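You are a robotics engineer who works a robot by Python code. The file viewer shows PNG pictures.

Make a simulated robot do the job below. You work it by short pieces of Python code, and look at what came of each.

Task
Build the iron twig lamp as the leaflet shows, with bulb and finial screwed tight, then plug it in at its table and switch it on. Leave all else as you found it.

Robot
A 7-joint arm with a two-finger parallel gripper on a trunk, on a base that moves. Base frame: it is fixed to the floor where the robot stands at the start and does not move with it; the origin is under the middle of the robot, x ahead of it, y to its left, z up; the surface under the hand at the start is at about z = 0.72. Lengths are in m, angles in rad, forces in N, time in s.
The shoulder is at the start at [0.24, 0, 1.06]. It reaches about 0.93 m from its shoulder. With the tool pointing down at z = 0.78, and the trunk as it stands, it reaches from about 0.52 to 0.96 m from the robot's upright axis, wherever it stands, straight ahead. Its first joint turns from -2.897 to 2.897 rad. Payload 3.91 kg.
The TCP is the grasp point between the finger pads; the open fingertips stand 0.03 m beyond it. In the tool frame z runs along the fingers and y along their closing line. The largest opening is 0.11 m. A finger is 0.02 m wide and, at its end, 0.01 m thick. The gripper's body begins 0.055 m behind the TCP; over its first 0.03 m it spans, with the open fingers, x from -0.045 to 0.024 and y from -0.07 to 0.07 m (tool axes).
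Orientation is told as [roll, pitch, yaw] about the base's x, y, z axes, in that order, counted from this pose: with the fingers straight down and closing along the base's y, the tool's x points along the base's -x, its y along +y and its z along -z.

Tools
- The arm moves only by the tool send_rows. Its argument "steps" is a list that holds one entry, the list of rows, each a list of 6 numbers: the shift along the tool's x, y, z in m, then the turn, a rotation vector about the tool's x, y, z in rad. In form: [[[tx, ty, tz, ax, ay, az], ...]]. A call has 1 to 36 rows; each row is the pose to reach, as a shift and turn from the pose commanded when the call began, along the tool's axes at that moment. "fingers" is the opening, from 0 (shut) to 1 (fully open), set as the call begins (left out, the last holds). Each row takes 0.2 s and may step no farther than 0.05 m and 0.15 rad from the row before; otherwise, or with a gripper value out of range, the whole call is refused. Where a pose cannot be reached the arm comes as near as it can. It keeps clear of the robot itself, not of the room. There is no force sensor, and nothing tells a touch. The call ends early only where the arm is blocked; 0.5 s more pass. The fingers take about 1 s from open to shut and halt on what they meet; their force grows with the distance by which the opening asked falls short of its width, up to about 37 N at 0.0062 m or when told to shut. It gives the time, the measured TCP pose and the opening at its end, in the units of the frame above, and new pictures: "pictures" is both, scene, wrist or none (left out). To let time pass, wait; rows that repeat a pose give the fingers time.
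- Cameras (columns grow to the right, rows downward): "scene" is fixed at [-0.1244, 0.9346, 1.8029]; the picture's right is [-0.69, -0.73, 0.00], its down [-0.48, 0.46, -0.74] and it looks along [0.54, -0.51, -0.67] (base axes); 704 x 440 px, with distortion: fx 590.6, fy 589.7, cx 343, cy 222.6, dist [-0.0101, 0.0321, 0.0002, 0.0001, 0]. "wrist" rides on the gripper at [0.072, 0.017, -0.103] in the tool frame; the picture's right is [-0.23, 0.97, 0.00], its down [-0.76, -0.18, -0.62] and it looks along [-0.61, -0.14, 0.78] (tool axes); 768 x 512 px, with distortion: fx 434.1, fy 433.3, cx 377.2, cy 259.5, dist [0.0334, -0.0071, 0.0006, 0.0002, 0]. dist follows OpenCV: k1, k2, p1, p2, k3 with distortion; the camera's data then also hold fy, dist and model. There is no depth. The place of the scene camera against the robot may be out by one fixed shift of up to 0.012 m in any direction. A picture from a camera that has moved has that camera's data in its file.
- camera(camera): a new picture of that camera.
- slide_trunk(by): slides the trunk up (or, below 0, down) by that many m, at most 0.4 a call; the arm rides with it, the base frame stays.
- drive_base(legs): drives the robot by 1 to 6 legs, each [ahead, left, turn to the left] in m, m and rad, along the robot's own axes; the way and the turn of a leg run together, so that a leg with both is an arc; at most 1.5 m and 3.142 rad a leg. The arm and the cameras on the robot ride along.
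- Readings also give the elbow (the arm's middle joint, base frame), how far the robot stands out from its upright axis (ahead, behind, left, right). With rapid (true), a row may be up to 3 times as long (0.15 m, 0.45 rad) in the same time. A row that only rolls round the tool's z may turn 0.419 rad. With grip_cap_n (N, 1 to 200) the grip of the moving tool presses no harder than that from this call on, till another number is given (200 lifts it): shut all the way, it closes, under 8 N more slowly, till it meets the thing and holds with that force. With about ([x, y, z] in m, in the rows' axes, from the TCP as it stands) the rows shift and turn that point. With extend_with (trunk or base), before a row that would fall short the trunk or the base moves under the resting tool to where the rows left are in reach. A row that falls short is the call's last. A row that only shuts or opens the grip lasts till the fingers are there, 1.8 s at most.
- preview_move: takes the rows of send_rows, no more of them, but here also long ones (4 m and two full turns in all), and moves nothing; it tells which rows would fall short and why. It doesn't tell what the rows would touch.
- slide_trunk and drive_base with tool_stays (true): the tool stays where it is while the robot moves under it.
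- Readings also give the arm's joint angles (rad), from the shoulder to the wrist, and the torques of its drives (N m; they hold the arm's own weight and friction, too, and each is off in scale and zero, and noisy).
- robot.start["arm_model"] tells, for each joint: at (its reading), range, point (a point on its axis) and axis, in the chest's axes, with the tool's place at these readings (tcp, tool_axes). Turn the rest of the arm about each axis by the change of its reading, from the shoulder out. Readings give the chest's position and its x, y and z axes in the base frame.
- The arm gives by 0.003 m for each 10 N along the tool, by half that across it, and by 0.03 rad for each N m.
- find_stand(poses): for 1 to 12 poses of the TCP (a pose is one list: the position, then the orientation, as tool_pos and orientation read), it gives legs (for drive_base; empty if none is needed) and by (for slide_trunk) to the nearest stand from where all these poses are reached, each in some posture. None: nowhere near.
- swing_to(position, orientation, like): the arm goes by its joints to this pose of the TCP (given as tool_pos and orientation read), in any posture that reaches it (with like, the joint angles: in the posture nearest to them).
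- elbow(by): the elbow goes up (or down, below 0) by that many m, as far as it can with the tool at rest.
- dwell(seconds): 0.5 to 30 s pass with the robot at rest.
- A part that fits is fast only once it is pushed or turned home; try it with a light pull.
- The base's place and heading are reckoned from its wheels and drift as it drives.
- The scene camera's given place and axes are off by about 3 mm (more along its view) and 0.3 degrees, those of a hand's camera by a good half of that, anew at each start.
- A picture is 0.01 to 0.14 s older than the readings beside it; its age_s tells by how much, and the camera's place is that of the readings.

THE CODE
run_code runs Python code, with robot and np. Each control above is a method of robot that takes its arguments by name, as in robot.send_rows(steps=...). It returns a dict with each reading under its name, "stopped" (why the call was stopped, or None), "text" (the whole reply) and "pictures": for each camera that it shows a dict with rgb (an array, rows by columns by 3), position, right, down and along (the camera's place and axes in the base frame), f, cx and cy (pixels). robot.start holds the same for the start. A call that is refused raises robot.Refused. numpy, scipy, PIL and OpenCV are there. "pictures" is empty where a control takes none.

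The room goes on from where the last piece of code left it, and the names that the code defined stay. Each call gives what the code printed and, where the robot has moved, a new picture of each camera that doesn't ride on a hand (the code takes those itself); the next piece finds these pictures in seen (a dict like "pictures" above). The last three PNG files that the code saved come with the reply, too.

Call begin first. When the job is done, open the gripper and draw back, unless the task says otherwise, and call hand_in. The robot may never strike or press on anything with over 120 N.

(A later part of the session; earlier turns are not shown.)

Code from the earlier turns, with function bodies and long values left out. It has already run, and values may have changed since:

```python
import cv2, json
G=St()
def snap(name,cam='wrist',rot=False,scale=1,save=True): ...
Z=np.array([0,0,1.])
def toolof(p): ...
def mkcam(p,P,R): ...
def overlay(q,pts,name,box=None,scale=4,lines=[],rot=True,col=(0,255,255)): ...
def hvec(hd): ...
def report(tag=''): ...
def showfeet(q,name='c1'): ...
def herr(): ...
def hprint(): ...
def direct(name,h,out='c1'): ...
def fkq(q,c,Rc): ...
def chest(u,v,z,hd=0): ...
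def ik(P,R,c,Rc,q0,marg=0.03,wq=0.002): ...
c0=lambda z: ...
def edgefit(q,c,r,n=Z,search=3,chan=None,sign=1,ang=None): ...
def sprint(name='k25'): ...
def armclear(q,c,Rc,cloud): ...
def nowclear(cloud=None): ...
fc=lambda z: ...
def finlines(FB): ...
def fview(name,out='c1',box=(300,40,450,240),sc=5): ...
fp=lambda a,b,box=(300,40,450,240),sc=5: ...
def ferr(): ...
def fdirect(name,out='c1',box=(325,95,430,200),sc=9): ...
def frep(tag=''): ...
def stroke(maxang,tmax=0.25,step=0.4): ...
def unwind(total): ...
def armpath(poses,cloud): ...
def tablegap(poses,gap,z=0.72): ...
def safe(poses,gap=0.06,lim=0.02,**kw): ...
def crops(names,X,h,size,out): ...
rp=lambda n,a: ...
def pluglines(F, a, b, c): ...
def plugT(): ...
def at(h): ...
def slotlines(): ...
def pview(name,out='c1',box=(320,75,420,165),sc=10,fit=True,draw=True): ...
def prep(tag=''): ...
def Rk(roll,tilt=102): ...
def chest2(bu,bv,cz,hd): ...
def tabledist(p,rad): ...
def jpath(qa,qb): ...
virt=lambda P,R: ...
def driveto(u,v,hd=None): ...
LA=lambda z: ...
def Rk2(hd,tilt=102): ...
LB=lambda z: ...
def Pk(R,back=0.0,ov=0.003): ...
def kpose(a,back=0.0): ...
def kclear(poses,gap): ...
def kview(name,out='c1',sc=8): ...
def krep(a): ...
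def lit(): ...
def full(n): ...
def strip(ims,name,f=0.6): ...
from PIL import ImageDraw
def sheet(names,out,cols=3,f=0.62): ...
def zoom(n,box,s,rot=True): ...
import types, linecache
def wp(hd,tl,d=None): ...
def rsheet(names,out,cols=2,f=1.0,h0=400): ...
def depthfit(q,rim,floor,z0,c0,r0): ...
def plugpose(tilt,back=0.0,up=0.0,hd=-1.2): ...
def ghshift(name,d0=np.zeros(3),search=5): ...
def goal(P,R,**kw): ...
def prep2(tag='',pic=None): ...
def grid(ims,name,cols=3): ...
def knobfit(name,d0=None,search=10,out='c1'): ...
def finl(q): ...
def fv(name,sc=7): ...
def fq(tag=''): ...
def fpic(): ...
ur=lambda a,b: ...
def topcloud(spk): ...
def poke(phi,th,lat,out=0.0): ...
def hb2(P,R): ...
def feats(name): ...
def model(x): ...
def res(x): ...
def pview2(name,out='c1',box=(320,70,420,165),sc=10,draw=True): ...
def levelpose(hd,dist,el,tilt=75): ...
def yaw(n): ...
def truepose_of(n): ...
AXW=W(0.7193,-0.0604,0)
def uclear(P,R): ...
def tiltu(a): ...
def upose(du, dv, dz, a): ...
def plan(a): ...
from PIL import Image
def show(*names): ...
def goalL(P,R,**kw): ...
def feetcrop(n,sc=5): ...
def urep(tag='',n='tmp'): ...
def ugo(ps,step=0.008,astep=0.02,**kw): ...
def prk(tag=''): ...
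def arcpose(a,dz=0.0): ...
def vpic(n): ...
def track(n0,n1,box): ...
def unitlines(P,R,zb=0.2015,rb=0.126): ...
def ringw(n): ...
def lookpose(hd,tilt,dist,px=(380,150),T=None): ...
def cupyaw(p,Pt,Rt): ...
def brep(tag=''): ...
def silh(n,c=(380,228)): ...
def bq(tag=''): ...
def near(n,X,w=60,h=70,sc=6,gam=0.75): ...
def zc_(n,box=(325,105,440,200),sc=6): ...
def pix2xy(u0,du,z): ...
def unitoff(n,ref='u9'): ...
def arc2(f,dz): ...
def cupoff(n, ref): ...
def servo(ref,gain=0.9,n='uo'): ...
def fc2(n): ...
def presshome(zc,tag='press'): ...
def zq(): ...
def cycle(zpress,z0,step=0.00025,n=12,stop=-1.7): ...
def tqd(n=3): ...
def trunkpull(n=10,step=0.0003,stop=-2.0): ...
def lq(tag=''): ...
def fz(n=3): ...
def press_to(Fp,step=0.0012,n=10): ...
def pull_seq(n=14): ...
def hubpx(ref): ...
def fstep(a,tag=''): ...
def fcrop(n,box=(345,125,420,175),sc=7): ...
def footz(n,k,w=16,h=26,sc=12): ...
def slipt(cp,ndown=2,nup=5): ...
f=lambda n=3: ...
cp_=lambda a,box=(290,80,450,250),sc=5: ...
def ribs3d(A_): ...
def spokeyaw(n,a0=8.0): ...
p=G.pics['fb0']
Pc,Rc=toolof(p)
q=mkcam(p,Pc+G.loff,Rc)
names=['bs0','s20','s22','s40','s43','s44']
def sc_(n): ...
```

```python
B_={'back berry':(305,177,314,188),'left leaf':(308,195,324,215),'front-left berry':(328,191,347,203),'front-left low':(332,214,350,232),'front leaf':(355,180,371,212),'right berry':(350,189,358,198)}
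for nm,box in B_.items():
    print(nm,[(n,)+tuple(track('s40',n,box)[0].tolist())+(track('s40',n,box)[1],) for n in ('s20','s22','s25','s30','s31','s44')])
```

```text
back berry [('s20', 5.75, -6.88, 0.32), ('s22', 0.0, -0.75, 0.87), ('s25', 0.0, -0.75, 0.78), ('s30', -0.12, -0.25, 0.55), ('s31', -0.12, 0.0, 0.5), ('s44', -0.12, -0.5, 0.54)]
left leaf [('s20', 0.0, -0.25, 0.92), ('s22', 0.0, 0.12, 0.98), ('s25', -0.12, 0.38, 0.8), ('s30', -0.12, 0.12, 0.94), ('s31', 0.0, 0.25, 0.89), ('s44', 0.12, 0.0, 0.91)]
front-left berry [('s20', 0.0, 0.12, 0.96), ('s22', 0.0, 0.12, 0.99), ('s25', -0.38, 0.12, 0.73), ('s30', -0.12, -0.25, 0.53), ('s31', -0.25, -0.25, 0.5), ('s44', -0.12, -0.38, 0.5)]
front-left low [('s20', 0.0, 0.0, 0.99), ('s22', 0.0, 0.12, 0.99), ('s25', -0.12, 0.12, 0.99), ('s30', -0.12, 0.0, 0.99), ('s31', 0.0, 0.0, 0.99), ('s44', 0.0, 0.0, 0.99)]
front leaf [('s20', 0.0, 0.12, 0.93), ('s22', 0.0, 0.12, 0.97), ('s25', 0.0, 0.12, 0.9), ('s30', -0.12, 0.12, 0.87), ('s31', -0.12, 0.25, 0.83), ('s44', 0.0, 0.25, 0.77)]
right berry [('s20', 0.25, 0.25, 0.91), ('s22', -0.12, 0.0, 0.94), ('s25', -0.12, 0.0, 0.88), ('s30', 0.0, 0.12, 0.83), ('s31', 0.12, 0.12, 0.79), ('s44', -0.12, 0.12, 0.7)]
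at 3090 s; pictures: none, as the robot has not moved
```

```python
from PIL import Image
a=robot.camera(camera="scene"); b=robot.camera(camera="wrist")
Image.fromarray(a["pictures"]["scene"]["rgb"]).resize((1408,880),Image.LANCZOS).save("s_now.png")
Image.fromarray(b["pictures"]["wrist"]["rgb"]).save("w_now.png")
print(a["text"][:1500])
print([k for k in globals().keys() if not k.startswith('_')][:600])
import os
print(sorted(os.listdir('.'))[:400])
```

```text
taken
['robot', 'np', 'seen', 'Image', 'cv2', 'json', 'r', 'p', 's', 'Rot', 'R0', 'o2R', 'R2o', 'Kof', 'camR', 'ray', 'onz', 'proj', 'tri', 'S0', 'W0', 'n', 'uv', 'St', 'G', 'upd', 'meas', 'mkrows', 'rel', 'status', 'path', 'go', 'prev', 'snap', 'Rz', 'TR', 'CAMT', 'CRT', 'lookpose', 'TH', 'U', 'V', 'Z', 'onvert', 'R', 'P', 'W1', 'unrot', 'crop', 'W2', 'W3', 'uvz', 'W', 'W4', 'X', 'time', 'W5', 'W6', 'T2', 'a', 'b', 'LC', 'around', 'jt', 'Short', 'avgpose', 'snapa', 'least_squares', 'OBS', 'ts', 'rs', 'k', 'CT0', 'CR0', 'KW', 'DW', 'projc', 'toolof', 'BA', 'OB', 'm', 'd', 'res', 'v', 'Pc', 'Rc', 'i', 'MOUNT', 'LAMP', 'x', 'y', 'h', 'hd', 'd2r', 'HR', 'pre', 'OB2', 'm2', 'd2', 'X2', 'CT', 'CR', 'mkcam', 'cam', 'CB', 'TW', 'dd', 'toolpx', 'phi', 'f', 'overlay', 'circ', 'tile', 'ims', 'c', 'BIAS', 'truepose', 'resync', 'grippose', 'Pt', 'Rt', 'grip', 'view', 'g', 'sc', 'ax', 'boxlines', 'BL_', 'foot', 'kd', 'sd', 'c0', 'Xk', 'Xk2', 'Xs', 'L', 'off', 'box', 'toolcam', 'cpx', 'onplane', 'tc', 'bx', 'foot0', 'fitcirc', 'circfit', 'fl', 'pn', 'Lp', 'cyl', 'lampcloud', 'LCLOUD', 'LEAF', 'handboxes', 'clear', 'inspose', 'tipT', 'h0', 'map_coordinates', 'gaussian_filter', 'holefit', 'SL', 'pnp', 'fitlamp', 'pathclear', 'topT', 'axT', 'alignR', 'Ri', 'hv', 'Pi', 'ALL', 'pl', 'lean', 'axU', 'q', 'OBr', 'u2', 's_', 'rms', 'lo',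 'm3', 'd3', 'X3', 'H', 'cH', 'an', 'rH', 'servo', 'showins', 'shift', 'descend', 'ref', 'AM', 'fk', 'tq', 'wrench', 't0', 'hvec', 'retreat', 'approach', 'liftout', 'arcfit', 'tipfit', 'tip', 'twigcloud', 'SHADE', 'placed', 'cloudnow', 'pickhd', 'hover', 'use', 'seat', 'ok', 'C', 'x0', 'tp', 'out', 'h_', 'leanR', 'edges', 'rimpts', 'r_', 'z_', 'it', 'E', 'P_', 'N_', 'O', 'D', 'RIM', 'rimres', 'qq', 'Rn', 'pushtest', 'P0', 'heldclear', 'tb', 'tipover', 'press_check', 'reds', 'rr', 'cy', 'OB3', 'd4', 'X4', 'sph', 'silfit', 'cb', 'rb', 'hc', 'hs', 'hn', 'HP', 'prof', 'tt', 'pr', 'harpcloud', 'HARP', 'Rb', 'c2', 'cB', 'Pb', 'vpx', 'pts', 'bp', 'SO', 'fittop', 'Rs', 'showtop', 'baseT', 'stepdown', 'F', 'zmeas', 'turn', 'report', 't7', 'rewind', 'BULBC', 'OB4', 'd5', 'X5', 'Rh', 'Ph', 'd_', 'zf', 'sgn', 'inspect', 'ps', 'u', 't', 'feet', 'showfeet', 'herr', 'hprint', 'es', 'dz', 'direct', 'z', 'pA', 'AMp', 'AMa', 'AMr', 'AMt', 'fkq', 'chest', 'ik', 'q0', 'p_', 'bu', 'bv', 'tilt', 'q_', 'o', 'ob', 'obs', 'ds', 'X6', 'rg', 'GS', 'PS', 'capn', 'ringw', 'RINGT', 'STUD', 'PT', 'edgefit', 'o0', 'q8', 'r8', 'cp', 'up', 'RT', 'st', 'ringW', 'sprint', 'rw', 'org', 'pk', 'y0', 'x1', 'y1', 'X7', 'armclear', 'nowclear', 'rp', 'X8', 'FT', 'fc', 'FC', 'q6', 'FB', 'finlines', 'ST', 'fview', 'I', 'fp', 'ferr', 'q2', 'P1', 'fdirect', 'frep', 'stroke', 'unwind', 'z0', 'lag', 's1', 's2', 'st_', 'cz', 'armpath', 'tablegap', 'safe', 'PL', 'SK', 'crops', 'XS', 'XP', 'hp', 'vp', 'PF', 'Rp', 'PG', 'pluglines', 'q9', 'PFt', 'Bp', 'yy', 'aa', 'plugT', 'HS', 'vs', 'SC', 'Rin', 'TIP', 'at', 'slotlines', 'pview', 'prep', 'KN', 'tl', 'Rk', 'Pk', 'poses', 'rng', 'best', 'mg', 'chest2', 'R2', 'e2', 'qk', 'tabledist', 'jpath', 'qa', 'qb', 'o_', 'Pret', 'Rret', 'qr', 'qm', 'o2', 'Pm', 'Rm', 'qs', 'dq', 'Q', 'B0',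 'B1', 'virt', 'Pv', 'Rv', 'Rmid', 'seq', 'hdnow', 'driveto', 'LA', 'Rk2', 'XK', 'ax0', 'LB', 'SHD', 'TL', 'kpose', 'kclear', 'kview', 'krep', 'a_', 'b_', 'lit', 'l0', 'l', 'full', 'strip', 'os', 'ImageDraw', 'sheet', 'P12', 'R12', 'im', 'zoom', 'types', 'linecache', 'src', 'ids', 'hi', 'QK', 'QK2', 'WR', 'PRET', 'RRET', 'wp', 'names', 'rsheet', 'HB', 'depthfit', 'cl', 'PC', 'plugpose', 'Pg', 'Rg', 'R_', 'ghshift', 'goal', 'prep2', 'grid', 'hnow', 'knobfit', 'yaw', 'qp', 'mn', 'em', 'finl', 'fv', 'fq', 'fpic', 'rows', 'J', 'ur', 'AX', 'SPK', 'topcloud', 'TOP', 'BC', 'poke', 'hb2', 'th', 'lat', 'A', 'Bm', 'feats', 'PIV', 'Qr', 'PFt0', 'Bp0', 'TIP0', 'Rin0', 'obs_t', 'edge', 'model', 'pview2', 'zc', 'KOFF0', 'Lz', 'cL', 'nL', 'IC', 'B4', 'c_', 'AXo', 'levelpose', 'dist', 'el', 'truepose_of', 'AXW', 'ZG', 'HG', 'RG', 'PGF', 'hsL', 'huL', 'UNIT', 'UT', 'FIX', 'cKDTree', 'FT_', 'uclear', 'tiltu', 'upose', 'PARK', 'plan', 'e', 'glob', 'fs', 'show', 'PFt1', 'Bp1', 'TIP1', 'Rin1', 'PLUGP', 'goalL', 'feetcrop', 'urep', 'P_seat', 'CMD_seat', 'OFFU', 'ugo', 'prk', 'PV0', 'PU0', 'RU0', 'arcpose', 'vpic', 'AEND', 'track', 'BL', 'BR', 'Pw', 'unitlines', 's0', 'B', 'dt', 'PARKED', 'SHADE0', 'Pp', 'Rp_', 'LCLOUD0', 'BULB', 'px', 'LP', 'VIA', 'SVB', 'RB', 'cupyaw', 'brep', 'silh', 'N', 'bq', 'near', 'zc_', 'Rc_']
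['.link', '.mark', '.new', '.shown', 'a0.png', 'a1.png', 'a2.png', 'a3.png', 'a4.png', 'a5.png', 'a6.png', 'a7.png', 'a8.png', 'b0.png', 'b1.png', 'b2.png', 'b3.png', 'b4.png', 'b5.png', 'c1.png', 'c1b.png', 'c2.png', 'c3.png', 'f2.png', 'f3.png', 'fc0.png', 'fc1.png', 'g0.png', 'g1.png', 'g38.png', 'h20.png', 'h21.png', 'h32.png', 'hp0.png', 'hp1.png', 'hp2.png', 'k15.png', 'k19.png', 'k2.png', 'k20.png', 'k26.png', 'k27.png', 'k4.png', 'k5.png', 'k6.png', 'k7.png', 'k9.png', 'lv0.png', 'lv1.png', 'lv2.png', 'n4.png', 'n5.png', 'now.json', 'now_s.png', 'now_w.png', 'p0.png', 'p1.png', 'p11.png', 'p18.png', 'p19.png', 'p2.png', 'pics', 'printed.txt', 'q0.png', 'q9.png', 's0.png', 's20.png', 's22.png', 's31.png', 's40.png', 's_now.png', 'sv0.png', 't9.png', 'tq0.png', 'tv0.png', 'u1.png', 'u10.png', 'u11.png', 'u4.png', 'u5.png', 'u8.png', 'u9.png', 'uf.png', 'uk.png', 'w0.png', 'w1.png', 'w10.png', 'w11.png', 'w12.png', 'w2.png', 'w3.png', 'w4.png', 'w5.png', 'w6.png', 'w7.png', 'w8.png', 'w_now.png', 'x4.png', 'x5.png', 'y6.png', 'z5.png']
at 3090 s; pictures: s_now.png, w_now.png
```

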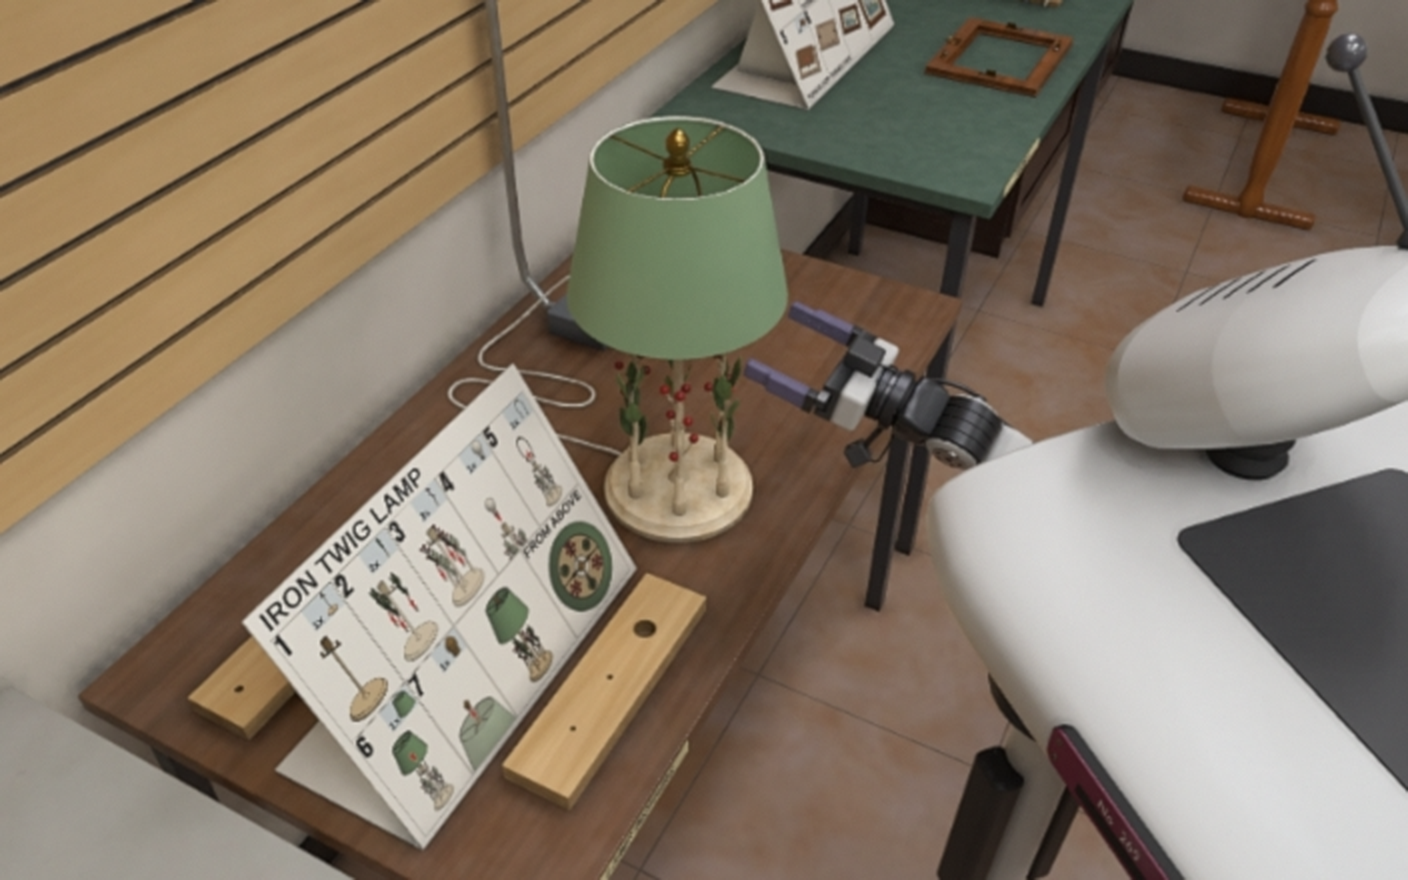

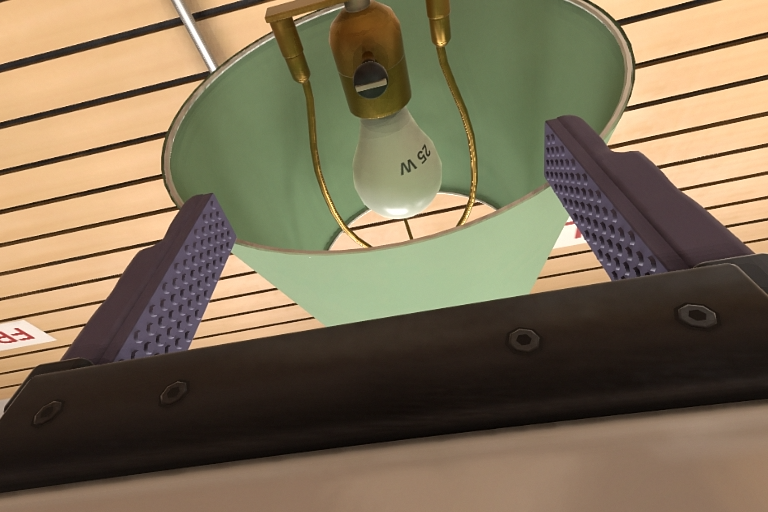

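```python
print(os.getcwd())
print(sorted(os.listdir('pics'))[:50], len(os.listdir('pics')))
Image.fromarray(robot.start["pictures"]["scene"]["rgb"]).resize((1408,880),Image.LANCZOS).save("s_start.png")
print(robot.start["text"][:3000])
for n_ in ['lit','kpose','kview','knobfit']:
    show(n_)
```

```text
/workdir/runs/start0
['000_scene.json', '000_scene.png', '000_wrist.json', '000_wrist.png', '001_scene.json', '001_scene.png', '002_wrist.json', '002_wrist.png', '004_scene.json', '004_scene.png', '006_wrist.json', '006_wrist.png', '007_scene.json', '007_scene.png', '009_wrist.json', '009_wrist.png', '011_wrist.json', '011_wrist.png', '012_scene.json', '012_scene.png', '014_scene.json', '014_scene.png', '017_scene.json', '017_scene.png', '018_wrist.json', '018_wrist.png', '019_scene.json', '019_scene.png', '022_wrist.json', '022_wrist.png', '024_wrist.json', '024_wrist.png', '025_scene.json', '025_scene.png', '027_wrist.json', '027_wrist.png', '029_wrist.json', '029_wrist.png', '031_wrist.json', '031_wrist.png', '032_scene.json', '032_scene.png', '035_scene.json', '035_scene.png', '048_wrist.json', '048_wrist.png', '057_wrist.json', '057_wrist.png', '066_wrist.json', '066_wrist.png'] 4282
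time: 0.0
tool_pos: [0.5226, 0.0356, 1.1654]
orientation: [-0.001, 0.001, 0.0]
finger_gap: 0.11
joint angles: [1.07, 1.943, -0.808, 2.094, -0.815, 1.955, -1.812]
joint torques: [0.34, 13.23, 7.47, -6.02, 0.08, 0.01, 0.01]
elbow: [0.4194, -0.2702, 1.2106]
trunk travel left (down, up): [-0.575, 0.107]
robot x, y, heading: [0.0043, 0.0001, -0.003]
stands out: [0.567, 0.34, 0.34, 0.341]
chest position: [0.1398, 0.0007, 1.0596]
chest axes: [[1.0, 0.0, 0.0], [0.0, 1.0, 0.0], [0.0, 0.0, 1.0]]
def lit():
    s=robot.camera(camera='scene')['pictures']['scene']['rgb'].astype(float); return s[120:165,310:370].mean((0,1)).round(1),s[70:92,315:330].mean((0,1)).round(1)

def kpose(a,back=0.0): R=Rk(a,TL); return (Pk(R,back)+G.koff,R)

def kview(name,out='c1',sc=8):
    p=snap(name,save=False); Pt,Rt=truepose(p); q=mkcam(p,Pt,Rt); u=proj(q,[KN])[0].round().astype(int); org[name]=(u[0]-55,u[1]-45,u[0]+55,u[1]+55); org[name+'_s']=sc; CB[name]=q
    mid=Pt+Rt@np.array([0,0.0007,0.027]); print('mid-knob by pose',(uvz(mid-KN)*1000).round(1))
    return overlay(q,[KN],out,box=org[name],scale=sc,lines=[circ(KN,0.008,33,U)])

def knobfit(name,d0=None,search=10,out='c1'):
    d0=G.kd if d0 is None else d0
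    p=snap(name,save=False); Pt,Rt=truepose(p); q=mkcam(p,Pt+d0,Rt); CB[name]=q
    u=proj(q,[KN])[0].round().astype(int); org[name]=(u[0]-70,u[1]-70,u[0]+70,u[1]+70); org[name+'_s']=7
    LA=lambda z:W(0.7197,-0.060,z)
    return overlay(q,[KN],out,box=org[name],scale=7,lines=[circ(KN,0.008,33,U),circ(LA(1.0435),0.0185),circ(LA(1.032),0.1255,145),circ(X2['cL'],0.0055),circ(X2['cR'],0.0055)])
at 3090 s; pictures: s_start.png
```

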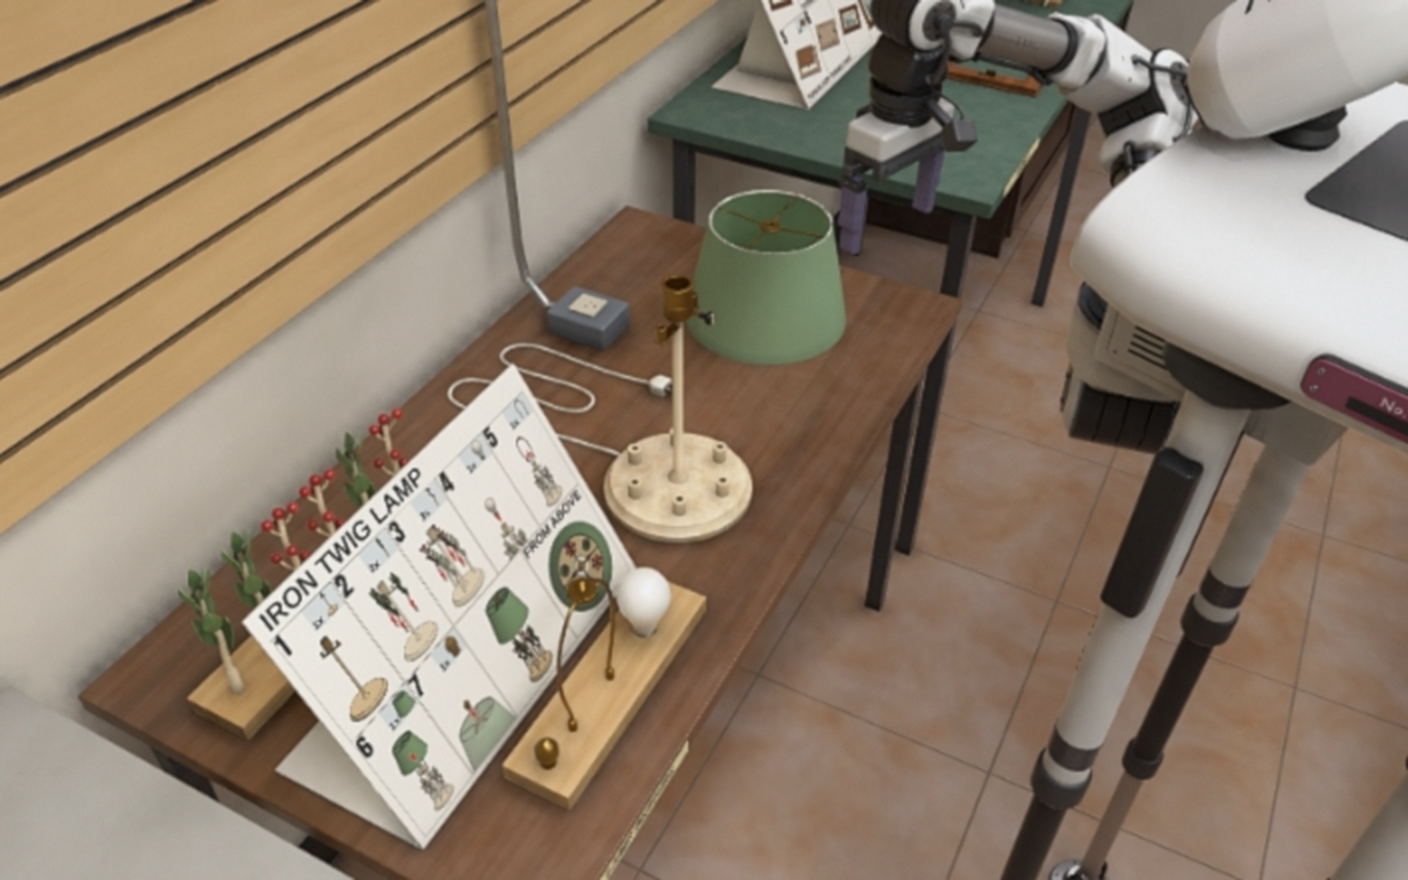

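```python
sheet(['pan_0_90','pan_30_90','pan_30_50','pan_0_50','pan_-35_50','pan_-35_90'],'c1',cols=3,f=0.7)
sheet(['bx0','bx1','bx2','t17','t18','t19'],'c2',cols=3,f=0.7)
sheet(['w1','w2','w3','w4','w5','w6'],'c3',cols=3,f=0.7)
```

```text
at 3090 s; pictures: c1.png, c2.png, c3.png
```

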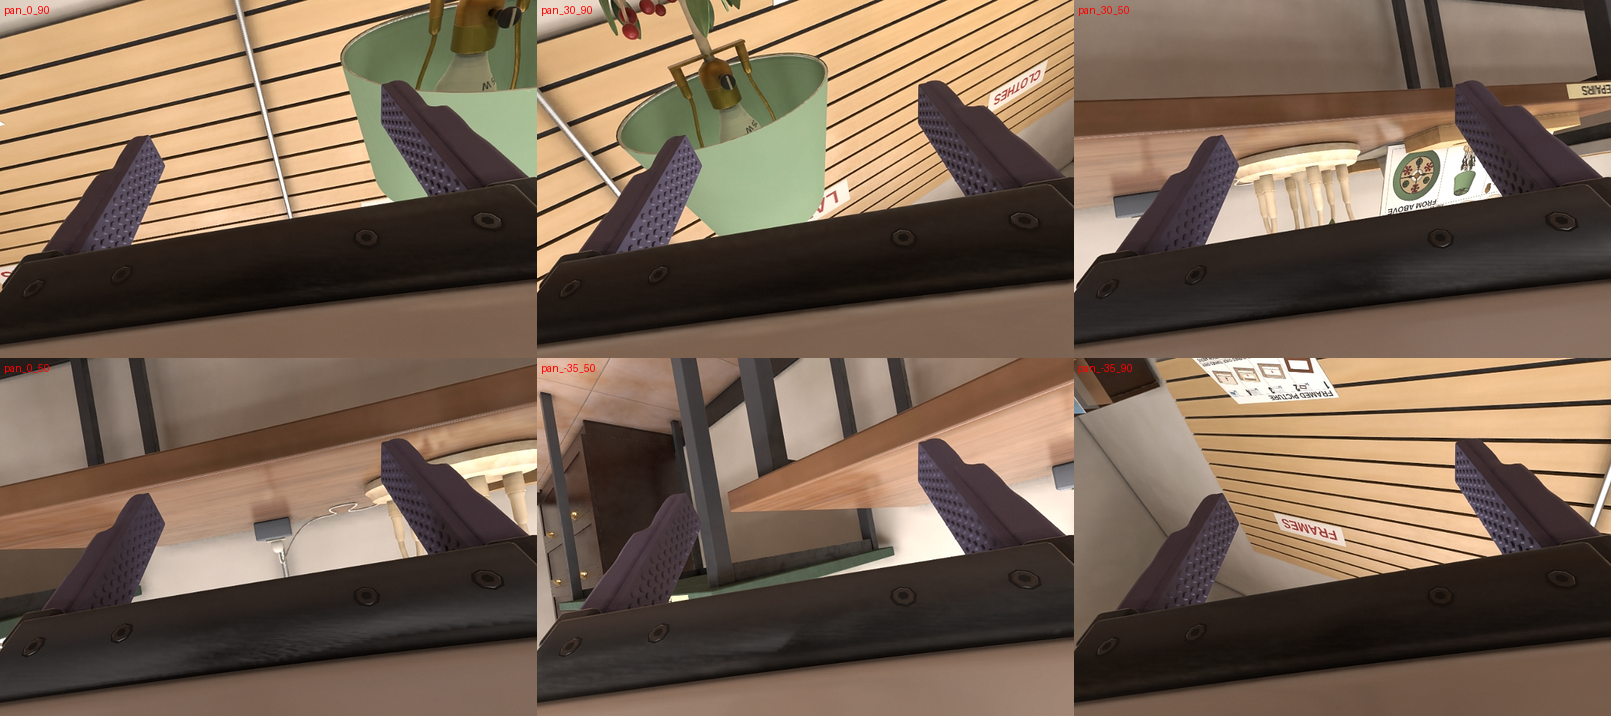

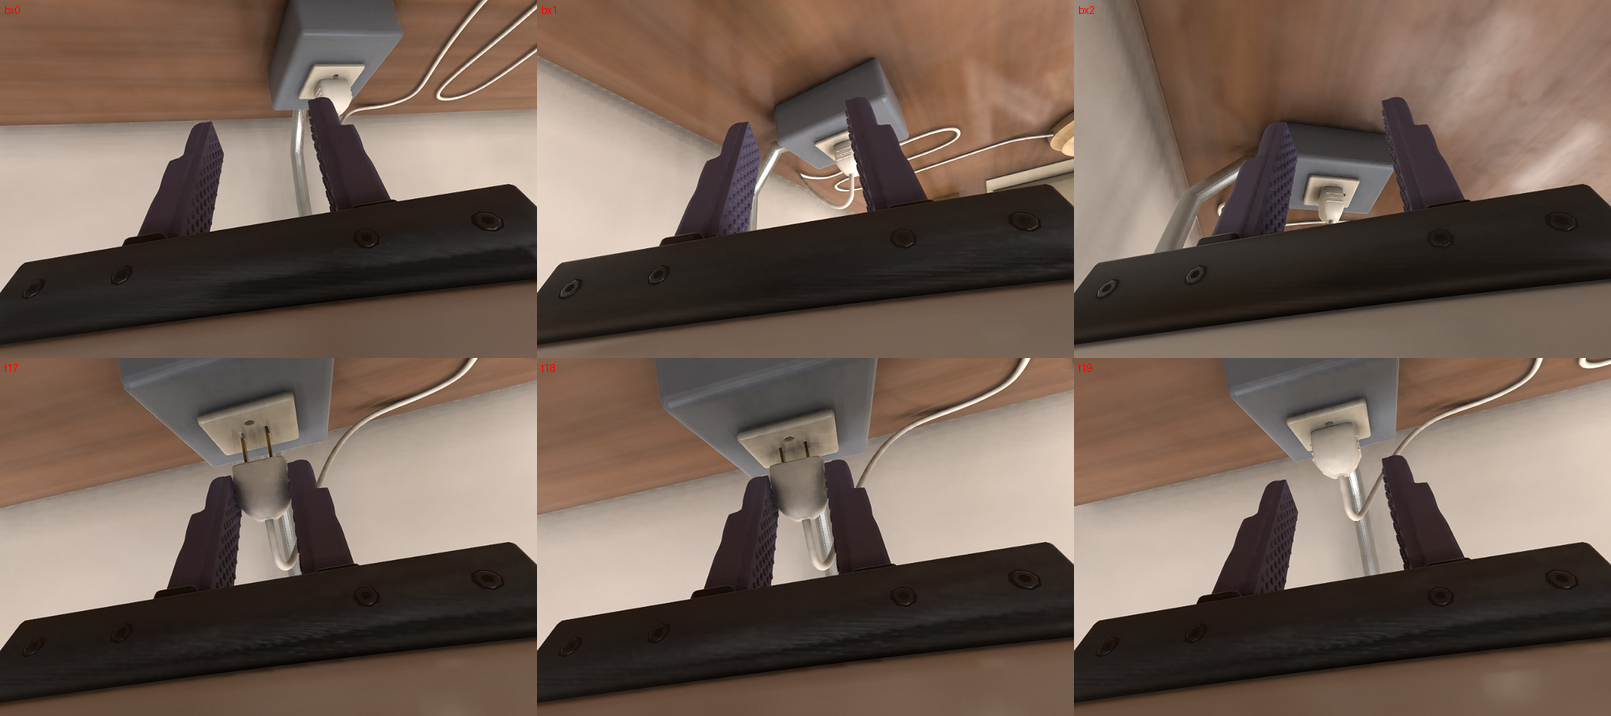

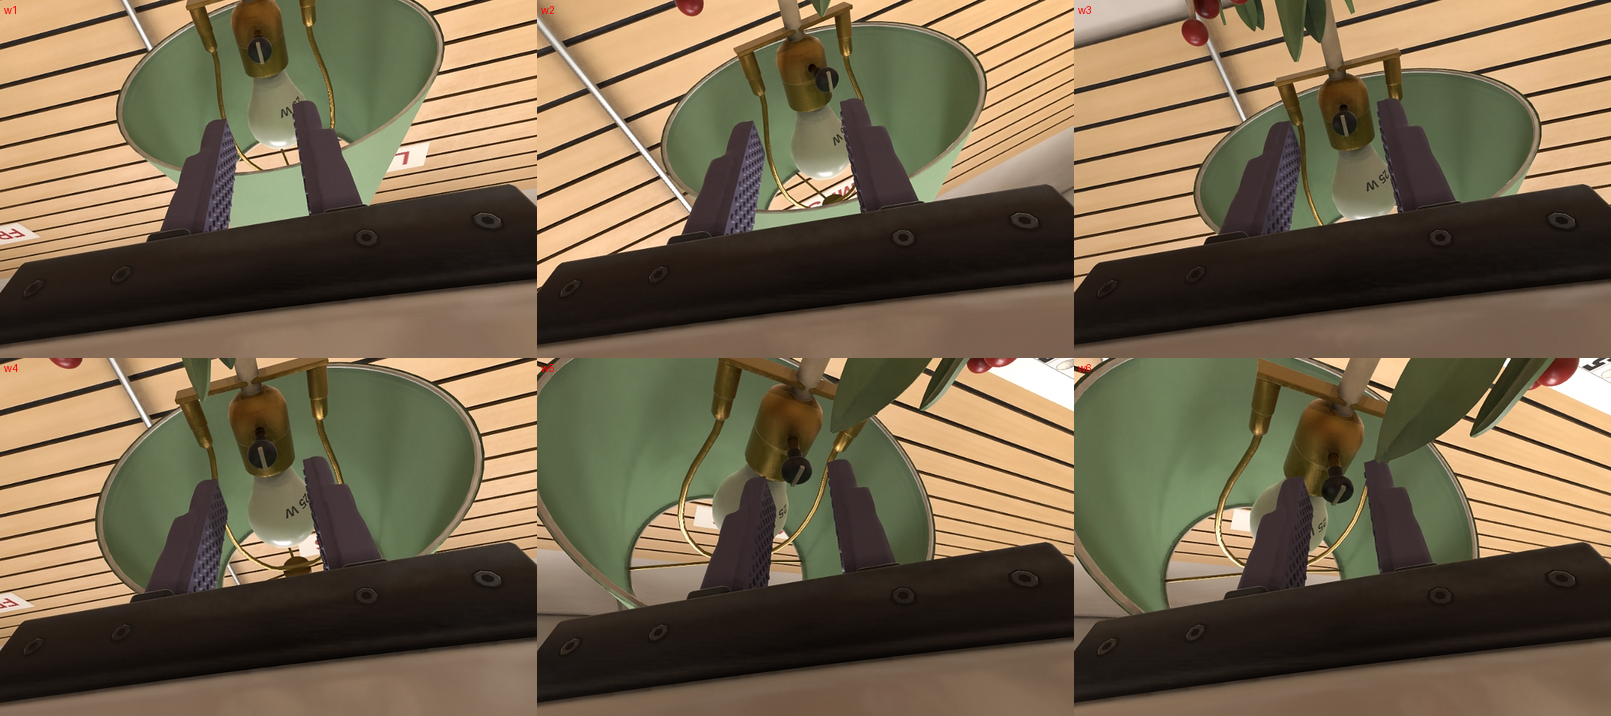

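```python
import json,glob
fs=['002_wrist','006_wrist','009_wrist','011_wrist','018_wrist','022_wrist']
o=Image.new('RGB',(768*2,512*3))
for i,f_ in enumerate(fs):
    o.paste(Image.open('pics/'+f_+'.png'),((i%2)*768,(i//2)*512))
o.save('c1.png')
```

```text
at 3090 s; pictures: c1.png
```

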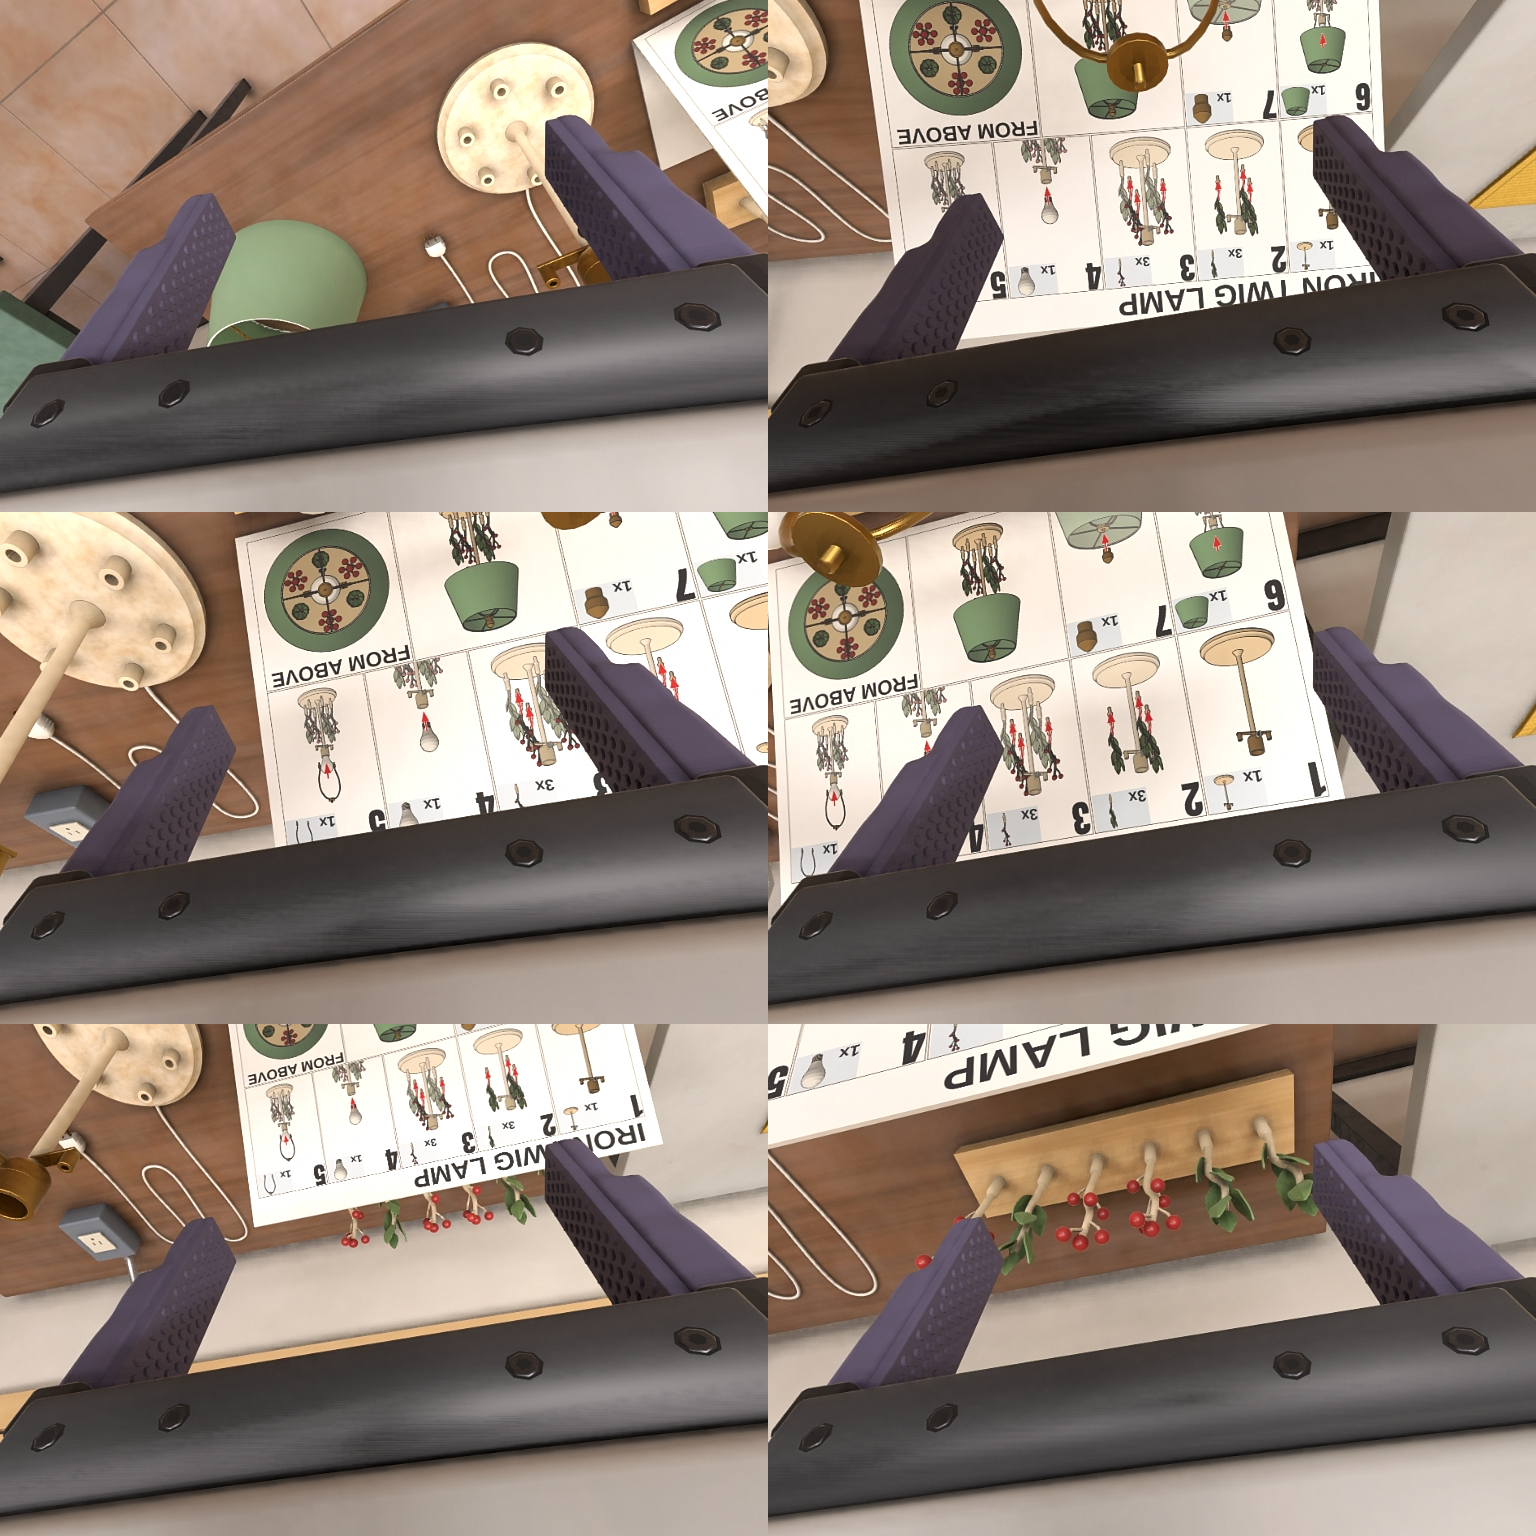

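```python
snap('now2',save=False)
nm=['z7','n1','n2','e0','n5','now2']
o=Image.new('RGB',(3*560,2*560))
for i,n_ in enumerate(nm):
    im=Image.fromarray(G.pics[n_]['rgb']).crop((260,0,540,280)).resize((560,560),Image.LANCZOS); ImageDraw.Draw(im).text((4,4),n_,fill=(255,0,0)); o.paste(im,((i%3)*560,(i//3)*560))
o.save('c1.png')
```

```text
at 3090 s; pictures: c1.png
```

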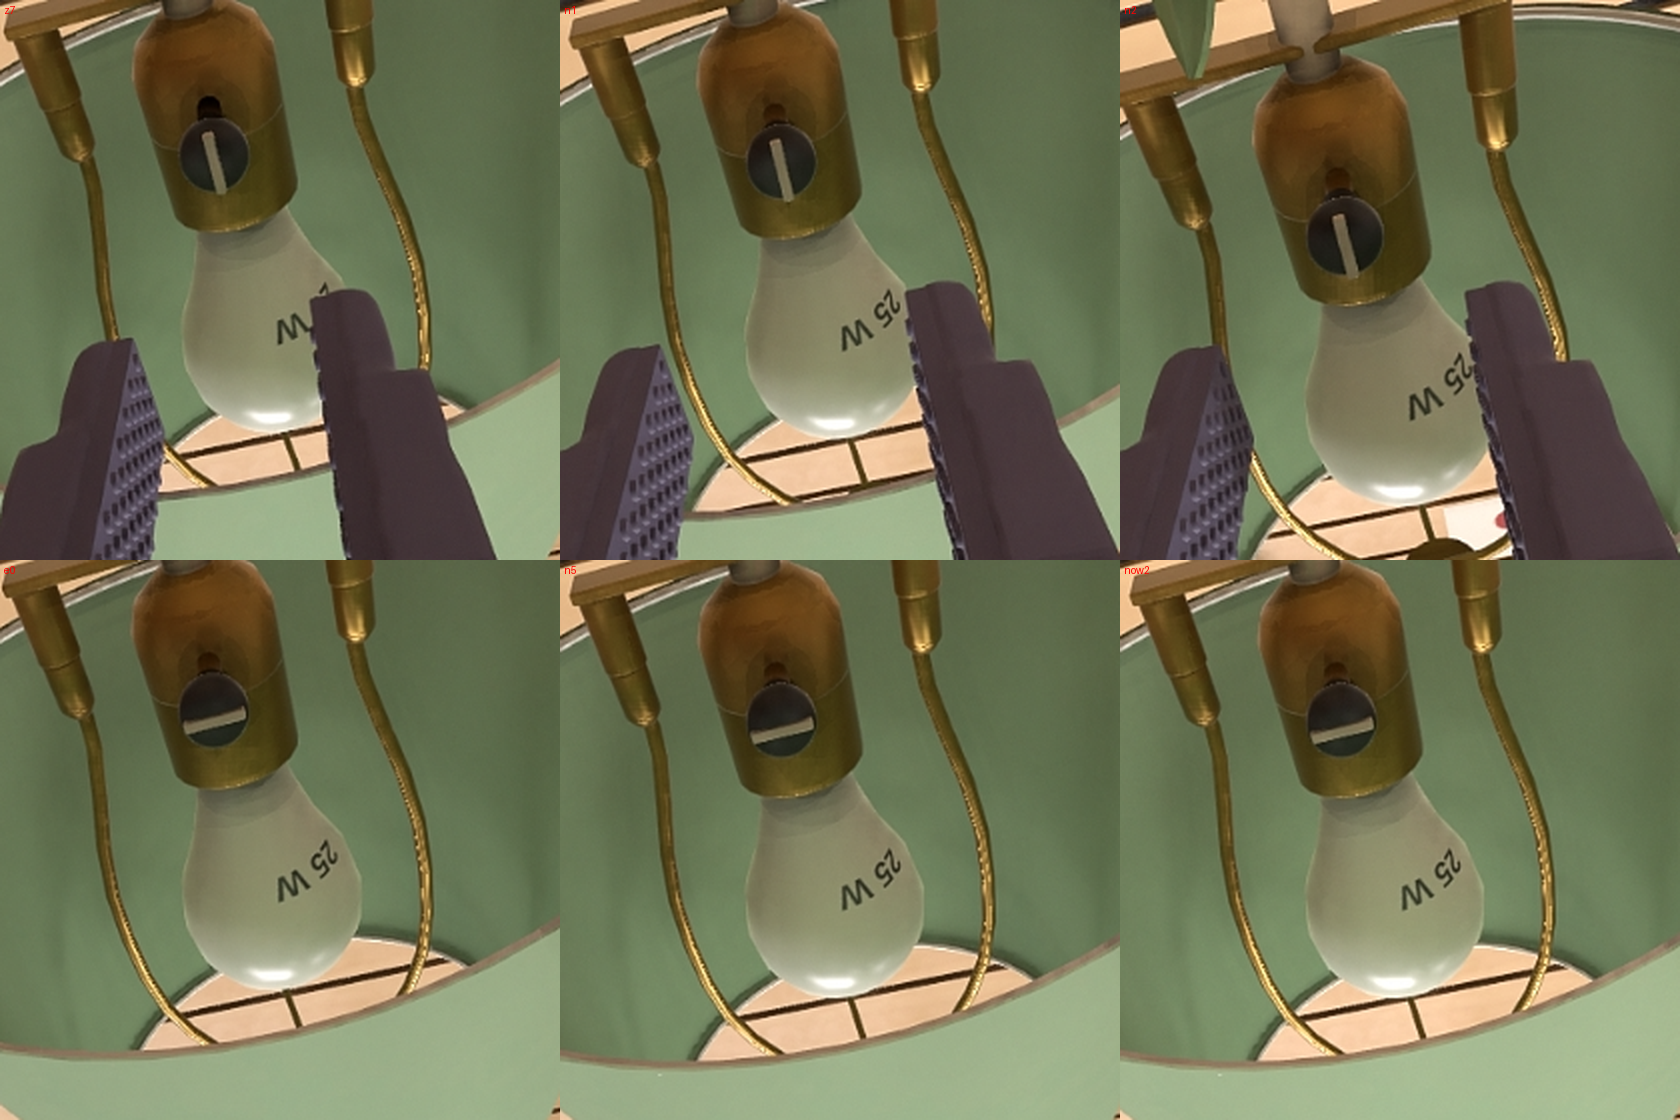

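```python
src={int(k[4:]):''.join(v[2]) for k,v in linecache.cache.items() if str(k).startswith('code') and k[4:].isdigit()}
rsheet(['p3','p4','p5','p6','p7','p8','p9','p10','p11','p12','p13','p14'],'c1',cols=3,f=0.72,h0=330)
rsheet(['q5','q6','q7','q8','q9','q10','q11','y0','y1','y2','y3','y4'],'c2',cols=3,f=0.72,h0=330)
rsheet(['y5','y6','r10','r11','r12','r13','r14','r15','r16','r17','r18','r19'],'c3',cols=3,f=0.72,h0=330)
```

```text
at 3090 s; pictures: c1.png, c2.png, c3.png
```

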